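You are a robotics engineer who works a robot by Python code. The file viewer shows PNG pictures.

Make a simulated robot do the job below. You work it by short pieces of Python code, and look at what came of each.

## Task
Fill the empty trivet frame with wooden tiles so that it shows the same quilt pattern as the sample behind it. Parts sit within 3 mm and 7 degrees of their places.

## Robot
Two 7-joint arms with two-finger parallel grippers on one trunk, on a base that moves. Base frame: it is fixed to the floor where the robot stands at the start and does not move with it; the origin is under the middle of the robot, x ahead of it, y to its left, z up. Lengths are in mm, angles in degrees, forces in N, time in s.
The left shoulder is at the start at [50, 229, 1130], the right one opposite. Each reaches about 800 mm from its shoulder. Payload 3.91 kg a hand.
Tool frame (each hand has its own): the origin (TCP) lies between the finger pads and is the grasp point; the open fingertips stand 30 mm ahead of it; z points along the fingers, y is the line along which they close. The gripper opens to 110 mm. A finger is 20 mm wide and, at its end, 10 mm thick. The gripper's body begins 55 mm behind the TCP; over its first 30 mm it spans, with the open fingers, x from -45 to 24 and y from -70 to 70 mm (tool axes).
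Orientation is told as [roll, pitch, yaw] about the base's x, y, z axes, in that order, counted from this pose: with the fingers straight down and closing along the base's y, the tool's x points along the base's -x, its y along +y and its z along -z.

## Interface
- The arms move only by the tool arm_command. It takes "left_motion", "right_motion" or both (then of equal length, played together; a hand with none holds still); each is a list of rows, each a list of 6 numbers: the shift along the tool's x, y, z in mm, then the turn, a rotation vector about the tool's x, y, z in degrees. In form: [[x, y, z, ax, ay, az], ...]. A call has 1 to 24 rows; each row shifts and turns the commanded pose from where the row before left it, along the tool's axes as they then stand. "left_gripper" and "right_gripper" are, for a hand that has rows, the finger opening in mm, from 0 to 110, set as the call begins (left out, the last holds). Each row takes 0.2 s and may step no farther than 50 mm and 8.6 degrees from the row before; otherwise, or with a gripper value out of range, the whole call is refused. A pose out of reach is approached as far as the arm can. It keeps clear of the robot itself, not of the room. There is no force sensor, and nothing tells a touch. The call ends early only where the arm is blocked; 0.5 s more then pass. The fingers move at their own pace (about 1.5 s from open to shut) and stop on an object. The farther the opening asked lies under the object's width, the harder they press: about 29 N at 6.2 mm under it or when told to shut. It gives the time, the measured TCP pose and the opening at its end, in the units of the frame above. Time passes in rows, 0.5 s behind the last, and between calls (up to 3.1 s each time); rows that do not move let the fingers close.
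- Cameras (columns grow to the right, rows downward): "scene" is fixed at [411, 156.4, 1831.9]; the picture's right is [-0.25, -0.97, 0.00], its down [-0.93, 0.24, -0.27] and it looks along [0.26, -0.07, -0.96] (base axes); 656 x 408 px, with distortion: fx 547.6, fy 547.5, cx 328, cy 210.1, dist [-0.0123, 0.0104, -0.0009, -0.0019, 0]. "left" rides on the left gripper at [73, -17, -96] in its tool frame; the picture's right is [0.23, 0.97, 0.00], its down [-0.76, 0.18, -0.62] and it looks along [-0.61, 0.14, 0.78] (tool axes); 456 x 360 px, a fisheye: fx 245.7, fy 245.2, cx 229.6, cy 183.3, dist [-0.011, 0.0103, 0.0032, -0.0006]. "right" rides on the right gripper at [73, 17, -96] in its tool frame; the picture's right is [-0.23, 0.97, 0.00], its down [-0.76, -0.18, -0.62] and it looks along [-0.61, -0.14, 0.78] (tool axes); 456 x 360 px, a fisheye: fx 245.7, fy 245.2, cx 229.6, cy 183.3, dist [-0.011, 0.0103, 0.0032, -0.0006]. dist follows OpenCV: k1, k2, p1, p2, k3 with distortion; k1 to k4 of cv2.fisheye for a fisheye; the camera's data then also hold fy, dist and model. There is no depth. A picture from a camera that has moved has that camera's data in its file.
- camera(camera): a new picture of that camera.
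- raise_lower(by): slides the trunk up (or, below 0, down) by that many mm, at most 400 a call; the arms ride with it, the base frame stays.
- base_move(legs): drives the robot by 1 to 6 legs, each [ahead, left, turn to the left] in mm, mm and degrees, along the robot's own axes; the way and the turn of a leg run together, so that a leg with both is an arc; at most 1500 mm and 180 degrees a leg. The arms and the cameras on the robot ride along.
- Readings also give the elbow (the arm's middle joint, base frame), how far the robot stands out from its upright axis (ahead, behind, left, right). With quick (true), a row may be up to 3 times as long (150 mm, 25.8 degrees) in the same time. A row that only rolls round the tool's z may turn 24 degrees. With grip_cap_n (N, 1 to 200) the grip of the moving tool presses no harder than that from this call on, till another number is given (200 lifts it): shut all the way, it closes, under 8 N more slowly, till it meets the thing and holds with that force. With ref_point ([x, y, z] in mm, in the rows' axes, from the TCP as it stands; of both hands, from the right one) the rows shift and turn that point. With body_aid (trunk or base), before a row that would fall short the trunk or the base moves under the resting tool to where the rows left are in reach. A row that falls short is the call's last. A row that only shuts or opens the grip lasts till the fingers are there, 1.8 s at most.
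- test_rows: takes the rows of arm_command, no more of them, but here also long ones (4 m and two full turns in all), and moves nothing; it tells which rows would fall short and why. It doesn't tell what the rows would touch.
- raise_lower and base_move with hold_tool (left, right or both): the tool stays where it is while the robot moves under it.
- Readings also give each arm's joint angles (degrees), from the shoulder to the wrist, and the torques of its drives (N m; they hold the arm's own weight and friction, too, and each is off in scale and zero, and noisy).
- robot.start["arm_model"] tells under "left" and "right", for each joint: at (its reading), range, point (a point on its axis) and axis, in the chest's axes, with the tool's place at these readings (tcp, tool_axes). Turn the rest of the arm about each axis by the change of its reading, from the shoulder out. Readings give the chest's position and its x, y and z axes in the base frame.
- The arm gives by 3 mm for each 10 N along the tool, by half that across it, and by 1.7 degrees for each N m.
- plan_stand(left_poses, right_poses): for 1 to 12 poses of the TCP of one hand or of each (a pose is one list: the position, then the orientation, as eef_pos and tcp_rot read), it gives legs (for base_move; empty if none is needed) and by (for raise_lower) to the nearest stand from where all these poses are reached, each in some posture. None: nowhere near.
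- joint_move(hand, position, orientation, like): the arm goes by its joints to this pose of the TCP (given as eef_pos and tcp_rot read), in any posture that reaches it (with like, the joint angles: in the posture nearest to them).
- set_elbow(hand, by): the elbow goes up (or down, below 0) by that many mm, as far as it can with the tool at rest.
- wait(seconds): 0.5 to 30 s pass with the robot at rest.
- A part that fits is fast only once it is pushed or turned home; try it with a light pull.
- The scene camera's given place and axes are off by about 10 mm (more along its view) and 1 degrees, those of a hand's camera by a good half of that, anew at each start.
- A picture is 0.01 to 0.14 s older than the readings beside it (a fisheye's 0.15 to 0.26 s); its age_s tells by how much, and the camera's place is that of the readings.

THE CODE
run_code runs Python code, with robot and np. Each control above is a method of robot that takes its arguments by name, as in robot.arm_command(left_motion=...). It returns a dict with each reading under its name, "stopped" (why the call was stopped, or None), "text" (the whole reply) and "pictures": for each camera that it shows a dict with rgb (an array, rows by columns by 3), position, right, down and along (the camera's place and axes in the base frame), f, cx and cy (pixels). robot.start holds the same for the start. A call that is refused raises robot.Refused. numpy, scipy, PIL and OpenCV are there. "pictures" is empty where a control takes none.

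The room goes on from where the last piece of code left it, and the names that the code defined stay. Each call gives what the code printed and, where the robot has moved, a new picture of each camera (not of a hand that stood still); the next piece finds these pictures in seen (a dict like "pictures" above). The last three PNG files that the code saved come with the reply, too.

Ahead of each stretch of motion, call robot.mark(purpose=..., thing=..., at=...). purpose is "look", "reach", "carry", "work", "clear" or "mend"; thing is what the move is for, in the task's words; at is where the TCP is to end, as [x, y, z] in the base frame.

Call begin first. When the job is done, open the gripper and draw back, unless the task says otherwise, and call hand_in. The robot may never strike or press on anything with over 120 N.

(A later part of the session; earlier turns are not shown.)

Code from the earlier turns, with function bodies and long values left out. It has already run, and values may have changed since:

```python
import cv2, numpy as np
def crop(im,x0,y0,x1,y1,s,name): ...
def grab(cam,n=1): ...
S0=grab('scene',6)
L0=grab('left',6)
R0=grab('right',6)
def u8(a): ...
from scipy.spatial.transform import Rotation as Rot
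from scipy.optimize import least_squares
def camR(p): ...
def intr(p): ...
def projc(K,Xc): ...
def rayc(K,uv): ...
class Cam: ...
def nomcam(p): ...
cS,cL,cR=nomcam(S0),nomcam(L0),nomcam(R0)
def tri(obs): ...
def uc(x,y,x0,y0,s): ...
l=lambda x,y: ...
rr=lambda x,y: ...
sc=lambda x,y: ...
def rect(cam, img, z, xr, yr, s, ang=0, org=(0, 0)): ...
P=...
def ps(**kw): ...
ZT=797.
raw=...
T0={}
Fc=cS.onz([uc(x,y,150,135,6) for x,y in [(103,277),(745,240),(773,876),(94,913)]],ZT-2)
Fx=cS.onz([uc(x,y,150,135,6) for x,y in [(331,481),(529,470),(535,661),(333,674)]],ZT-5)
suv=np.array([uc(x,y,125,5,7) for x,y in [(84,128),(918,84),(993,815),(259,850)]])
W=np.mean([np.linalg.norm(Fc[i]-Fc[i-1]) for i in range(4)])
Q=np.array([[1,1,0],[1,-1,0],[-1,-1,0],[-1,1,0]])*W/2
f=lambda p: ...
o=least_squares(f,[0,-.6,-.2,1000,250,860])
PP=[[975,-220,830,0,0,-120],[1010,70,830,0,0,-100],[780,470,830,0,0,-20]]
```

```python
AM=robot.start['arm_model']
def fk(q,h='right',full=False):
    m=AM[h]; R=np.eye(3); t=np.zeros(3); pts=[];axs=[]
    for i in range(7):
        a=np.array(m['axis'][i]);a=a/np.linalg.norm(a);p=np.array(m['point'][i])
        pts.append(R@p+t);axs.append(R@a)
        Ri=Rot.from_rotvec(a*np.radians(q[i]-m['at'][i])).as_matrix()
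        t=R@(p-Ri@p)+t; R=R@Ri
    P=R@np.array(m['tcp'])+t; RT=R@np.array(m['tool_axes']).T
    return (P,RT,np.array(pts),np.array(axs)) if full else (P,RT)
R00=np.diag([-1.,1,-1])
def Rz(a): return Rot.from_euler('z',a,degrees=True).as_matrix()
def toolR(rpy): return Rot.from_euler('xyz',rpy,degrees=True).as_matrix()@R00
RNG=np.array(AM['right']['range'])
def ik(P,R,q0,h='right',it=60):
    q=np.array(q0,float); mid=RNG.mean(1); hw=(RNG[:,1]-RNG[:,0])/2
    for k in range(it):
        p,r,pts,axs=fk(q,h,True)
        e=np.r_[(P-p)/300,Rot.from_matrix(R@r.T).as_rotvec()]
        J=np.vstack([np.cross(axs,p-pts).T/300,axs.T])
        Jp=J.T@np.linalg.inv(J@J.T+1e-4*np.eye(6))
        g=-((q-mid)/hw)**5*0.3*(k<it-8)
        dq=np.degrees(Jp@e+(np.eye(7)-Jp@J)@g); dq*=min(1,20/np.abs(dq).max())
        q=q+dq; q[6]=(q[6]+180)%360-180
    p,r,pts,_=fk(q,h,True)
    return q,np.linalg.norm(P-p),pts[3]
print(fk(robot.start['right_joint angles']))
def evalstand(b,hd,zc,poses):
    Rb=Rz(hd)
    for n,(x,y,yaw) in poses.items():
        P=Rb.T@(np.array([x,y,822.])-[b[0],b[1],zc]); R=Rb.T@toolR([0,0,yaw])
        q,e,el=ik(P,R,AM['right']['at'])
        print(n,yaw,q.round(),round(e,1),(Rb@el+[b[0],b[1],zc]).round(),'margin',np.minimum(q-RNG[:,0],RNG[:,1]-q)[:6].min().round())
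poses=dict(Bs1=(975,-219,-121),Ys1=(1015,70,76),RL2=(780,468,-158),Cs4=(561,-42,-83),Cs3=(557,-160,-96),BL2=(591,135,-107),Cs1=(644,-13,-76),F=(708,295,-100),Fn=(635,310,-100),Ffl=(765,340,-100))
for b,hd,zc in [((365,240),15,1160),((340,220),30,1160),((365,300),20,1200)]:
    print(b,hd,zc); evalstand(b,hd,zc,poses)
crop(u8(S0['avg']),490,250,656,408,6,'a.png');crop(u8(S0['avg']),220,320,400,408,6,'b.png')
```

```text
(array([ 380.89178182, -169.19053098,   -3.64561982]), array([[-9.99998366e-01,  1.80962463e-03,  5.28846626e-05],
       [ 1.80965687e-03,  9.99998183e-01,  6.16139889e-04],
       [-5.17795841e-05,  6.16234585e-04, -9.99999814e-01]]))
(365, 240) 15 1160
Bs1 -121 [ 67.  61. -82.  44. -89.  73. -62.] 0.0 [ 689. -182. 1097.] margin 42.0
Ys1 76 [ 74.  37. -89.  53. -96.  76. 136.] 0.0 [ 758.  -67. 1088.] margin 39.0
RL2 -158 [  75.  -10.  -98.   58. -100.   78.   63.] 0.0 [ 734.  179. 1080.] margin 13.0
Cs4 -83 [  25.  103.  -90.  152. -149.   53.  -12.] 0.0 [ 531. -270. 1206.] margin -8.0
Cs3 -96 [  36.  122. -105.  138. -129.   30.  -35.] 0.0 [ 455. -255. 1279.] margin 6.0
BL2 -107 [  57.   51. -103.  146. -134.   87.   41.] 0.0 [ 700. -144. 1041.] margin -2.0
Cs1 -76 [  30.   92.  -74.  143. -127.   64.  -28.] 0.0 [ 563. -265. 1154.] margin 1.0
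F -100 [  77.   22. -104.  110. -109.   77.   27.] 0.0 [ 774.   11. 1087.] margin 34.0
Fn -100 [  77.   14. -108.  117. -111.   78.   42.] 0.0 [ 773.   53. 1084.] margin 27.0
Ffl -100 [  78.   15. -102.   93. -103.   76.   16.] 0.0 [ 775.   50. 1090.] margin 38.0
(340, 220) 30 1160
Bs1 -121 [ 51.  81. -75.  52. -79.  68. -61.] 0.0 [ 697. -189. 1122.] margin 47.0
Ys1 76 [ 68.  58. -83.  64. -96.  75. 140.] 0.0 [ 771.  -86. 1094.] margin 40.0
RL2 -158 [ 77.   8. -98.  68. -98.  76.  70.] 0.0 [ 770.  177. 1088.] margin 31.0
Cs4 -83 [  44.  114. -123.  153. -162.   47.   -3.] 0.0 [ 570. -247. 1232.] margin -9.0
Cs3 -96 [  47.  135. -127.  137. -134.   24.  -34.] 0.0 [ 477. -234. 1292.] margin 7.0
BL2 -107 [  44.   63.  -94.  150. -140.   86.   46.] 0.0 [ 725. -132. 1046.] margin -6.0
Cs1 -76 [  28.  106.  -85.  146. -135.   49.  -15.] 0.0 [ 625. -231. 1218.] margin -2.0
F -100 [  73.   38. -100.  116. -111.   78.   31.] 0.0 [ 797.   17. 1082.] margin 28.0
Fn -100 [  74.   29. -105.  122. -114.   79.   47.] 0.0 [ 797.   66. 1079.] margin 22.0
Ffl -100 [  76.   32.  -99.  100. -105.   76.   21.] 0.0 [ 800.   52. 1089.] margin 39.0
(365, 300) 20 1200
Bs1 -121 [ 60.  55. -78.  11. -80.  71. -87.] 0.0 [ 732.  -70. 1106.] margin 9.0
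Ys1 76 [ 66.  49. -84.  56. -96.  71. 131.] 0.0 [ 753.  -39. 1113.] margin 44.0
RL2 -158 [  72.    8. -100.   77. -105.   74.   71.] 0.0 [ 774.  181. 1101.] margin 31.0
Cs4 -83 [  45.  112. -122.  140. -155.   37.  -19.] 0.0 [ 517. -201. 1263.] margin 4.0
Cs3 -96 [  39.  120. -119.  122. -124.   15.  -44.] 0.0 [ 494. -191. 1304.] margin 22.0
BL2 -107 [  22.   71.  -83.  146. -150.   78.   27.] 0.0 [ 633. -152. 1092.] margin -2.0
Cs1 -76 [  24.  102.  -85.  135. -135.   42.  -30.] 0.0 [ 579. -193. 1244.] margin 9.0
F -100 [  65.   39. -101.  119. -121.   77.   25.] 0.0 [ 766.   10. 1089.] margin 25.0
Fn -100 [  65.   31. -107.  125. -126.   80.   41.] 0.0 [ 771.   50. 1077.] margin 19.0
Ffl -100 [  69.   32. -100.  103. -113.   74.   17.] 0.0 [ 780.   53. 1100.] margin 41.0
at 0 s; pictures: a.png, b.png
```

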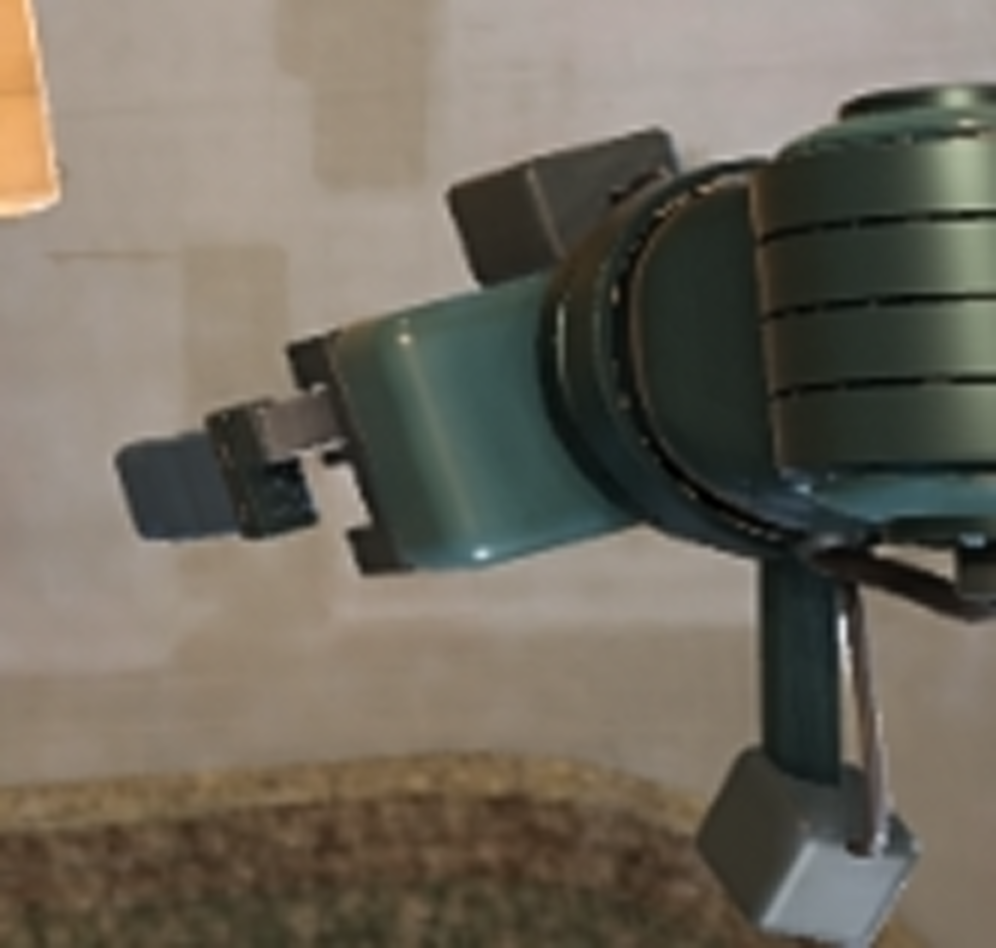

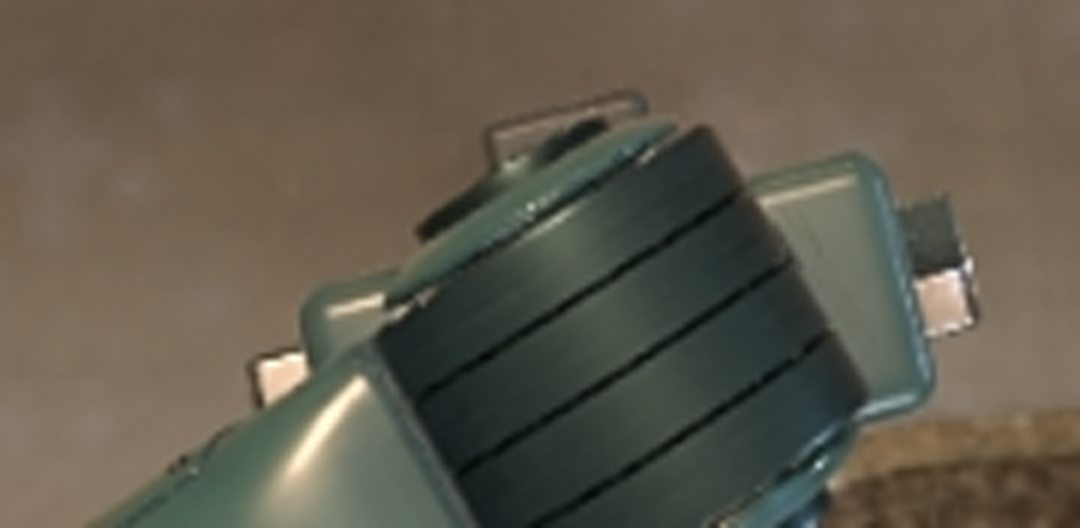

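```python
PICS=[]
def rd(r): return {k:v for k,v in r.items() if k not in('pictures',)}
def show(r,h='right'):
    print('t',r.get('clock'),'stopped',r['stopped'],'| pos',r[h+'_eef_pos'],'rot',r[h+'_tcp_rot'],'w',r[h+'_grip_width'],'| q',r[h+'_joint angles'],'elbow',r[h+'_elbow'],'chest',r['chest position'])
def snap(name,r,cam='right',n=5):
    p=grab(cam,n); p['r']=rd(r); p['name']=name; p['cam']=cam; PICS.append(p); return p
for p,c in((S0,'scene'),(L0,'left'),(R0,'right')):
    p['r']=rd(robot.start);p['name']=c+'0';p['cam']=c;PICS.append(p)
robot.mark(purpose='reach',thing='wooden tiles near the trivet frame',at=[636,100,1125])
r=robot.base_move(legs=[[255,269,0]]); print(r['text']); LAST=r
R1=snap('R1',r,'right',8);L1=snap('L1',r,'left',8);S1=snap('S1',r,'scene',3)
crop(u8(R1['avg']),0,0,456,280,3,'a.png');crop(u8(L1['avg']),0,0,456,280,3,'b.png')
```

```text
clock: 3.0
left_eef_pos: [634.1, 424.6, 1107.6]
left_tcp_rot: [0.1, -0.1, 0.5]
left_grip_width: 110.1
left_joint angles: [108.1, 41.6, -80.0, 109.7, -69.2, 105.6, -107.8]
left_joint torques: [10.58, -1.83, 3.36, -2.07, -0.05, 0.07, 0.25]
left_elbow: [527.2, 691.3, 1209.9]
right_eef_pos: [631.1, 102.1, 1127.0]
right_tcp_rot: [0.0, 0.0, 0.3]
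right_grip_width: 109.9
right_joint angles: [100.6, 41.7, -66.8, 109.6, -70.8, 115.2, -106.1]
right_joint torques: [10.87, -1.79, 5.47, -1.35, 0.04, -0.16, -0.14]
right_elbow: [542.1, -152.6, 1179.9]
trunk travel left (down, up): [-350.0, 153.0]
robot x, y, heading: [247.5, 266.8, 0.4]
stands out: [432.0, 295.0, 483.0, 490.0]
chest position: [247.9, 268.5, 1130.1]
chest axes: [[1.0, 0.006, 0.0003], [-0.006, 1.0, 0.0004], [-0.0003, -0.0004, 1.0]]
at 3 s; pictures: scene, right, left, a.png, b.png
```

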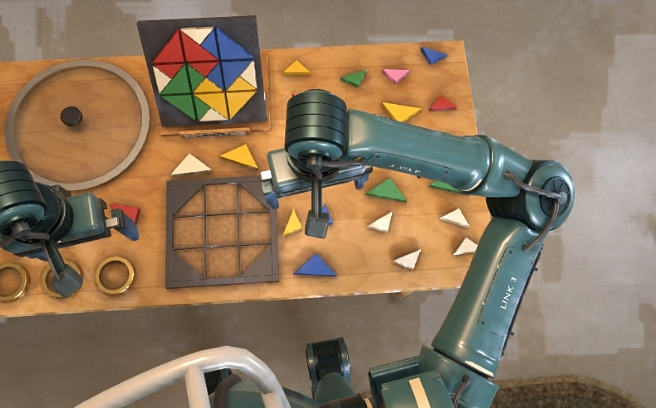

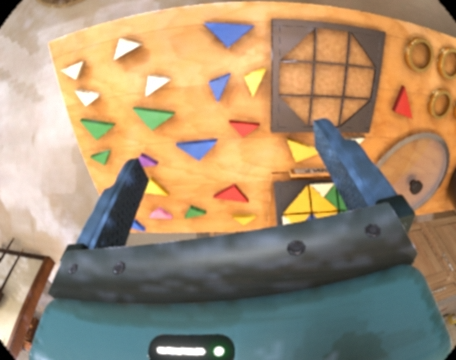

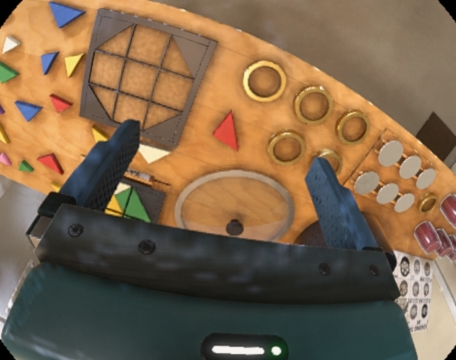

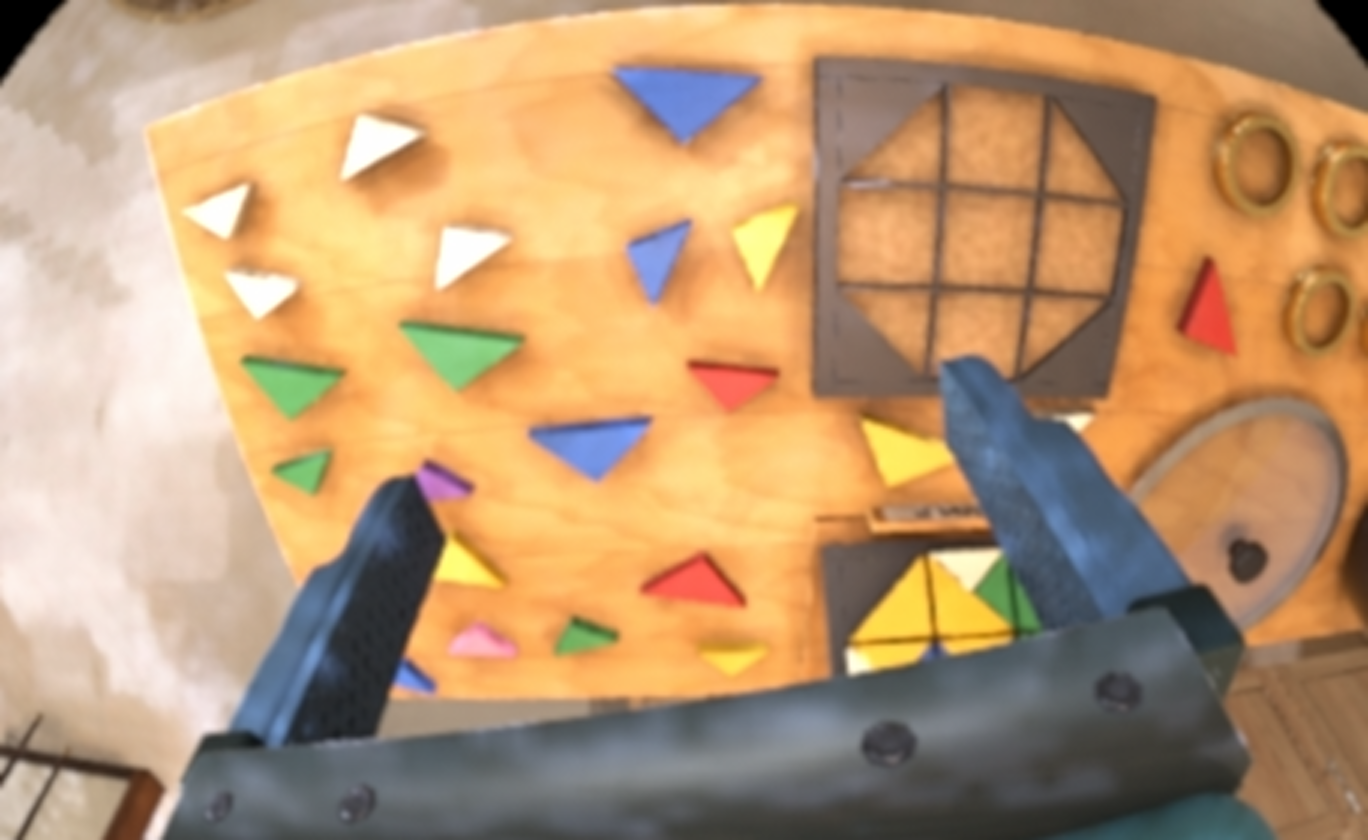

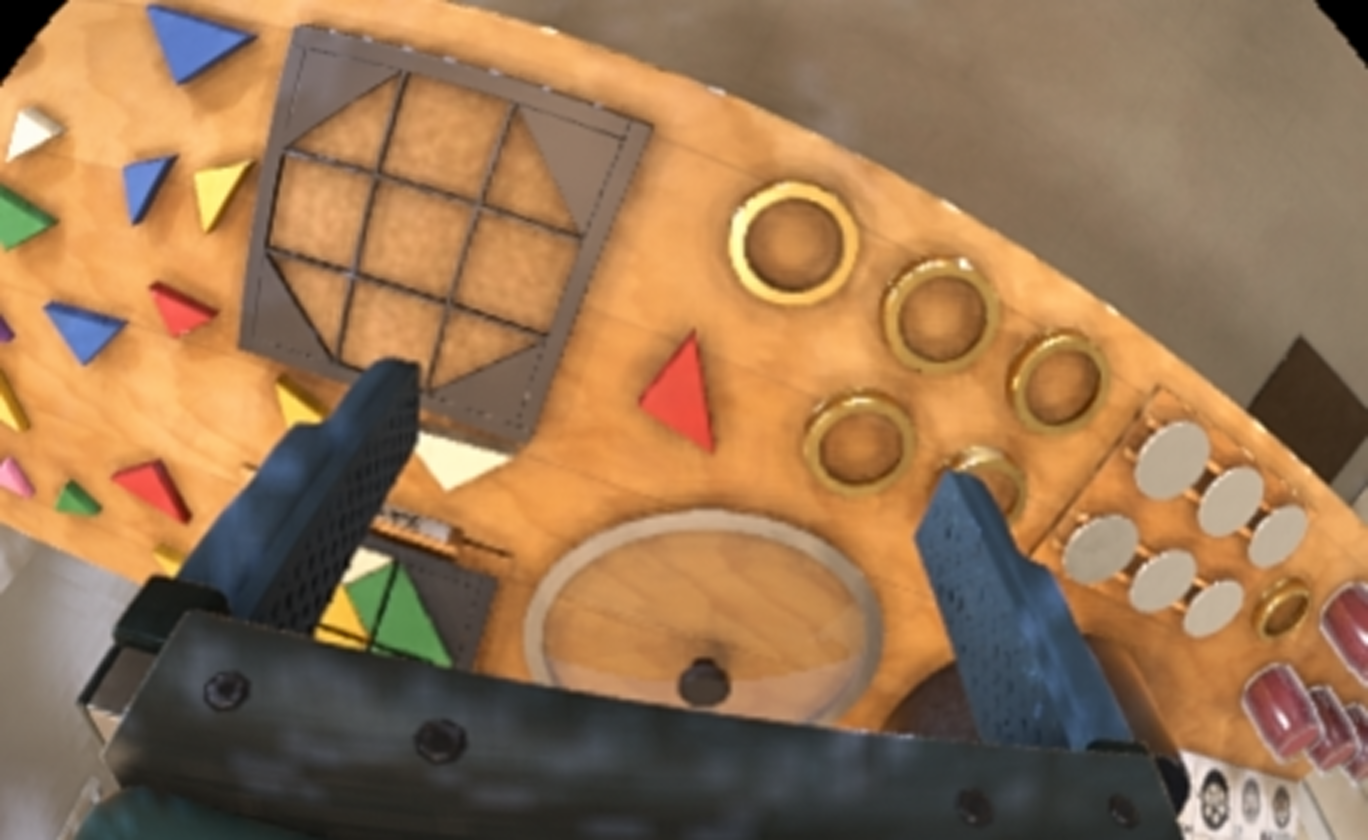

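```python
CMD={'right':np.array([631.1,102.1,1126.2,0.35]),'left':np.array([634.1,424.6,1107.6,0.4])}
def rows_from(c0,pts):
    rows=[];c=np.array(c0,float)
    for p in pts:
        p=np.array(p,float); R=toolR([0,0,c[3]])
        d=R.T@(p[:3]-c[:3]); rows.append([float(d[0]),float(d[1]),float(d[2]),0.,0.,float(-(p[3]-c[3]))]); c=p
    return rows
def ease(n,k=0.25):
    # trapezoid speed profile, n steps
    t=(np.arange(n)+.5)/n; v=np.minimum(1,np.minimum(t,1-t)/k+0.12); s=np.cumsum(v); return s/s[-1]
def line(c0,c1,n): return [np.array(c0)+(np.array(c1,float)-c0)*s for s in ease(n)]
def stats(rows):
    a=np.array(rows); return len(a),np.linalg.norm(a[:,:3],axis=1).max().round(1),np.abs(a[:,5]).max().round(1)
pr=line(CMD['right'],[606,128,975,-52],9); pl=line(CMD['left'],[500,590,1100,0.4],9)
rr_=rows_from(CMD['right'],pr); rl_=rows_from(CMD['left'],pl); print(stats(rr_),stats(rl_))
print(robot.test_rows(right_motion=rr_,left_motion=rl_)['text'])
more=[[591,135,880,-107],[591,135,822,-107],[600,140,870,-107],[720,240,870,-56],[720,240,822,-56]]
print(robot.test_rows(right_motion=rows_from(CMD['right'],[pr[-1]]+more))['text'])
```

```text
(9, np.float64(21.4), np.float64(7.2)) (9, np.float64(29.4), np.float64(0.0))
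every row is in reach
every row is in reach
at 3 s; pictures: scene
```

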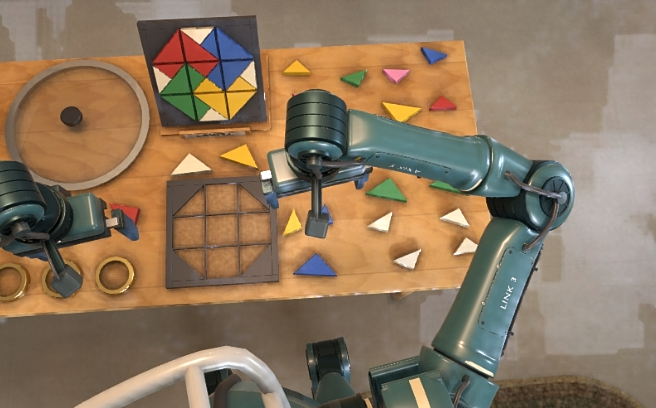

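```python
robot.mark(purpose='reach',thing='large blue tile',at=[591,135,822])
r=robot.arm_command(right_motion=rr_,left_motion=rl_,right_gripper=80); LAST=r; show(r); show(r,'left')
CMD['right']=pr[-1].copy();CMD['left']=pl[-1].copy()
R2=snap('R2',r,'right',8); R2['cmd']=CMD['right'].copy(); R1['cmd']=np.array([631.1,102.1,1126.2,0.35])
print(R2['position'],R2['along'])
crop(u8(R2['avg']),0,0,456,280,3,'a.png')
```

```text
t 5.3 stopped None | pos [606.3, 128.2, 975.5] rot [0.0, 0.0, -51.9] w 80.1 | q [97.8, 45.1, -91.3, 124.5, -83.1, 90.4, -48.3] elbow [531.5, -163.0, 1159.4] chest [248.5, 269.9, 1129.5]
t 5.3 stopped None | pos [501.8, 590.4, 1100.2] rot [0.0, -0.1, 0.5] w 110.1 | q [114.7, 84.0, -75.9, 134.0, -59.3, 114.6, -122.8] elbow [337.8, 801.1, 1153.7] chest [248.5, 269.9, 1129.5]
[ 573.9  195.  1070.4] [ 0.2628 -0.5656 -0.7817]
at 5 s; pictures: scene, right, left, a.png
```

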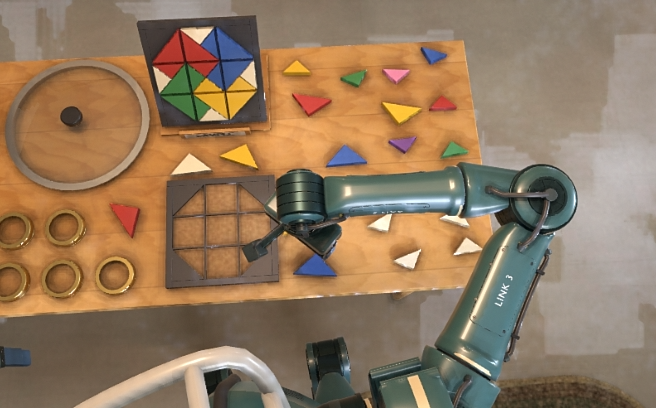

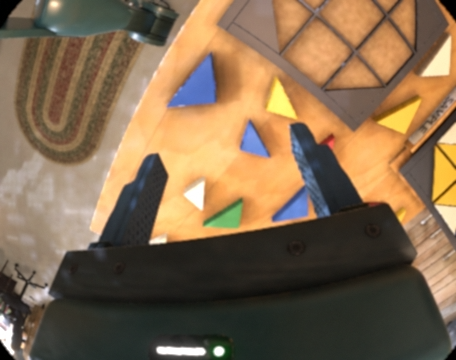

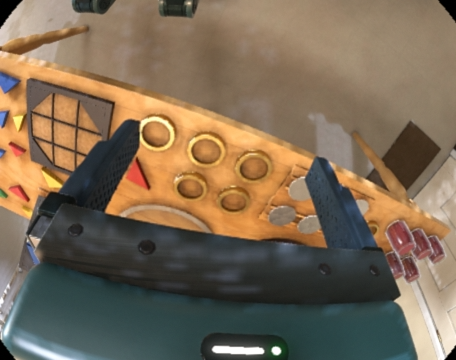

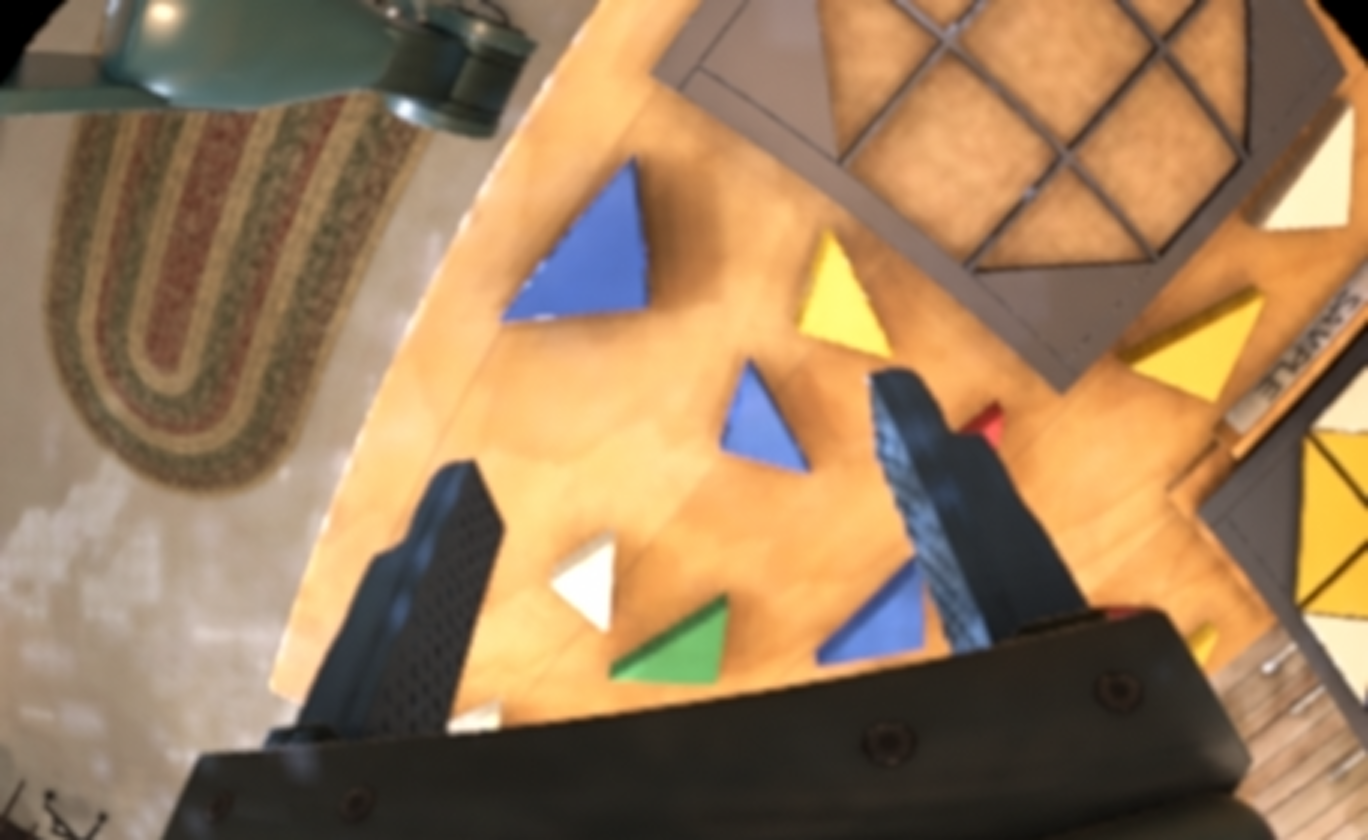

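```python
def toolpose(p):
    h=p['cam']; r=p['r']; return np.array(r[h+'_eef_pos'],float),toolR(r[h+'_tcp_rot'])
def orth(M):
    U,_,Vt=np.linalg.svd(M); return U@Vt
HE0={}
for h,ps_ in (('right',[R0,R1,R2]),('left',[L0,L1])):
    ts=[];Rs=[]
    for p in ps_:
        P,R=toolpose(p); ts.append(R.T@(p['position']-P)); Rs.append(R.T@camR(p))
    print(h,np.round(ts,1)); HE0[h]=(orth(np.mean(Rs,0)),np.array([73,17 if h=='right' else -17,-96.]))
print(HE0)
KK={'right':intr(R0),'left':intr(L0),'scene':intr(S0)}
def rv(v): return Rot.from_rotvec(np.radians(v)).as_matrix()
def hecam(h,d): return Cam(KK[h],HE0[h][0]@rv(d[3:]),HE0[h][1]+d[:3])
def worldcam(he,P,R): return Cam(he.K,R@he.R,P+R@he.t)
u3=lambda x,y:uc(x,y,0,0,3)
obs={'R1':dict(nr=u3(816,59),nl=u3(1157,98),fl=u3(1108,397),fr=u3(812,397),x1=u3(940,188),x2=u3(1040,195),x3=u3(935,289),x4=u3(1030,292),BL2=u3(685,145),Cs3=u3(228,240),GL1=u3(459,391),BL1=u3(597,481),Rs2=u3(731,412)),
'L1':dict(nr=u3(296,27),nl=u3(653,125),fl=u3(527,446),fr=u3(239,346),x1=u3(379,175),x2=u3(481,207),x3=u3(354,275),x4=u3(449,303),BL2=u3(181,84),BL1=u3(86,364),Rs2=u3(176,338)),
'R2':dict(nr=u3(653,75),fr=u3(1063,393),fl=u3(1346,72),x1=u3(948,39),x3=u3(1067,152),x4=u3(1160,48),BL2=u3(648,306),GL1=u3(718,683)),
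'left0':dict(BL2=l(665,431)[1],Cs3=l(157,284)[1],x1=l(908,549)[1],x2=l(1011,580)[1],x3=l(866,621)[1],x4=l(962,651)[1]),
'right0':dict(BL2=rr(882,439)[1],Cs3=rr(228,485)[1],x1=rr(1096,486)[1],x2=rr(1176,486)[1],x3=rr(1059,586)[1],x4=rr(1139,585)[1],GL1=rr(522,708)[1]),
'scene0':dict(BL2=sc(650,744)[1],Cs3=sc(1099,698)[1],GL1=sc(869,520)[1],BL1=sc(735,419)[1],Rs2=sc(606,494)[1],**{k:uc(x,y,150,135,6) for k,(x,y) in dict(fl=(103,277),fr=(745,240),nr=(773,876),nl=(94,913),x4=(331,481),x3=(529,470),x1=(535,661),x2=(333,674)).items()})}
fing=[([10,-55,30],u3(414,476)),([-10,-55,30],u3(445,538)),([10,55,30],u3(940,362)),([-10,55,30],u3(947,440)),([10,-40,30],u3(473,460)),([-10,-40,30],u3(504,526)),([10,40,30],u3(868,373)),([-10,40,30],u3(877,455))]
fingL=[([10,-55,30],u3(420,362)),([-10,-55,30],u3(415,437)),([10,55,30],u3(946,472)),([-10,55,30],u3(915,537))]
PN={p['name']:p for p in PICS}
names=list(obs['scene0']); X0=np.array([cS.onz(obs['scene0'][n],795)[0] for n in names])
def res(x,wf=1):
    he={'right':hecam('right',x[:6]),'left':hecam('left',x[6:12])}; X=x[18:].reshape(-1,3); out=[]
    for pn,o in obs.items():
        p=PN[pn]
        c=Cam(cS.K,cS.R@rv(x[15:18]),cS.t+x[12:15]) if p['cam']=='scene' else worldcam(he[p['cam']],*toolpose(p))
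        out.append((c.proj(X[[names.index(n) for n in o]])-np.array(list(o.values()))).ravel()/.5)
    out.append(wf*(he['right'].proj([a for a,b in fing])-np.array([b for a,b in fing])).ravel()/.7)
    out.append(wf*(he['left'].proj([a for a,b in fingL])-np.array([b for a,b in fingL])).ravel()/.7)
    out.append(x[:18]/np.array([4,4,4,.6,.6,.6]*2+[10,10,10,1,1,1]))
    return np.concatenate(out)
for wf in (0,1):
    o=least_squares(res,np.r_[np.zeros(18),X0.ravel()],args=(wf,)); print(o.x[:18].reshape(3,6).round(2),np.sqrt((o.fun**2).mean()))
    print({n:tuple(v) for n,v in zip(names,o.x[18:].reshape(-1,3).round(1).tolist())})
    print((hecam('right',o.x[:6]).proj([a for a,b in fing])-np.array([b for a,b in fing])).round(1).T)
XR=o.x.copy()
```

```text
right [[ 72.6  14.9 -96. ]
 [ 74.7  16.1 -95.7]
 [ 72.6  15.7 -94.9]]
left [[ 72.8 -17.5 -96. ]
 [ 70.9 -19.4 -96.1]]
{'right': (array([[-0.22760861, -0.76204275, -0.60620554],
       [ 0.97375221, -0.1787481 , -0.14091044],
       [-0.00097831, -0.62236642,  0.78272542]]), array([ 73.,  17., -96.])), 'left': (array([[ 0.22626825, -0.76176589, -0.6070547 ],
       [ 0.97406348,  0.17806416,  0.13961911],
       [ 0.00173761, -0.62290118,  0.7822986 ]]), array([ 73., -17., -96.]))}
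[[-2.95  2.96  0.02  0.78 -0.14  0.22]
 [-2.77 -0.97 -0.72  0.35 -0.33  0.11]
 [ 1.06 -2.86 -4.65 -0.41  0.92 -1.01]] 0.5872712946425821
{'BL2': (602.5, 109.2, 807.3), 'Cs3': (565.0, -177.1, 809.4), 'GL1': (715.4, -65.3, 806.7), 'BL1': (805.0, 1.7, 802.9), 'Rs2': (772.7, 99.0, 806.0), 'fl': (807.3, 358.1, 811.0), 'fr': (773.5, 153.5, 806.8), 'nr': (568.8, 188.8, 807.5), 'nl': (603.5, 394.1, 812.3), 'x4': (724.3, 299.3, 807.3), 'x3': (714.0, 238.2, 805.9), 'x1': (652.7, 248.4, 805.3), 'x2': (663.6, 310.8, 804.9)}
[[-2.1  0.   0.8  0.3 -1.   0.4 -0.3  0.2]
 [-2.1  1.9 -2.6  1.1 -2.2  1.5 -1.9  0.4]]
[[-1.27  2.81 -1.35  0.63 -0.    0.2 ]
 [ 1.39  3.4  -1.12  0.01 -0.75 -0.22]
 [ 0.11 -2.94 -2.22 -0.4   0.87 -1.1 ]] 0.9365089664861157
{'BL2': (601.9, 110.1, 809.4), 'Cs3': (564.8, -176.4, 811.9), 'GL1': (715.3, -64.3, 809.0), 'BL1': (803.4, 3.3, 808.3), 'Rs2': (771.6, 100.0, 809.9), 'fl': (806.7, 359.3, 812.7), 'fr': (772.7, 154.5, 809.6), 'nr': (568.2, 189.4, 808.1), 'nl': (602.6, 395.4, 812.6), 'x4': (723.5, 300.3, 809.4), 'x3': (713.2, 239.1, 808.4), 'x1': (651.9, 249.3, 807.2), 'x2': (662.7, 311.9, 806.7)}
[[-0.8  1.1 -0.  -0.6  0.1  1.3 -0.8 -0.4]
 [-1.7  1.9 -1.5  1.7 -1.8  1.6 -0.9  0.9]]
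at 5 s; pictures: none, as the robot has not moved
```

```python
def go(pts,grip=None,**kw):
    global LAST
    rows=rows_from(CMD['right'],pts)
    a=dict(right_motion=rows,**kw)
    if grip is not None: a['right_gripper']=float(grip)
    r=robot.arm_command(**a); LAST=r; show(r)
    CMD['right']=np.array(pts[-1],float)
    print('   cmd',CMD['right'].round(2),'rows',stats(rows), '' if r['stopped'] is None else r['text'])
    return r
def hs(name,n=8):
    p=snap(name,LAST,'right',n); p['cmd']=CMD['right'].copy(); PN[name]=p; return p
r=go(line(CMD['right'],[583,116,883,-106],9),grip=60)
R3=hs('R3',10)
crop(u8(R3['avg']),0,0,456,280,3,'a.png');crop(u8(R3['avg']),150,40,320,220,7,'b.png')
```

```text
t 7.6 stopped None | pos [582.0, 117.5, 883.8] rot [-0.1, -0.1, -106.1] w 60.0 | q [87.0, 47.6, -100.3, 128.8, -99.4, 81.7, 8.5] elbow [524.2, -177.4, 1118.4] chest [248.8, 270.1, 1135.6]
   cmd [ 583.  116.  883. -106.] rows (9, np.float64(13.2), np.float64(7.4))
at 8 s; pictures: scene, right, a.png, b.png
```

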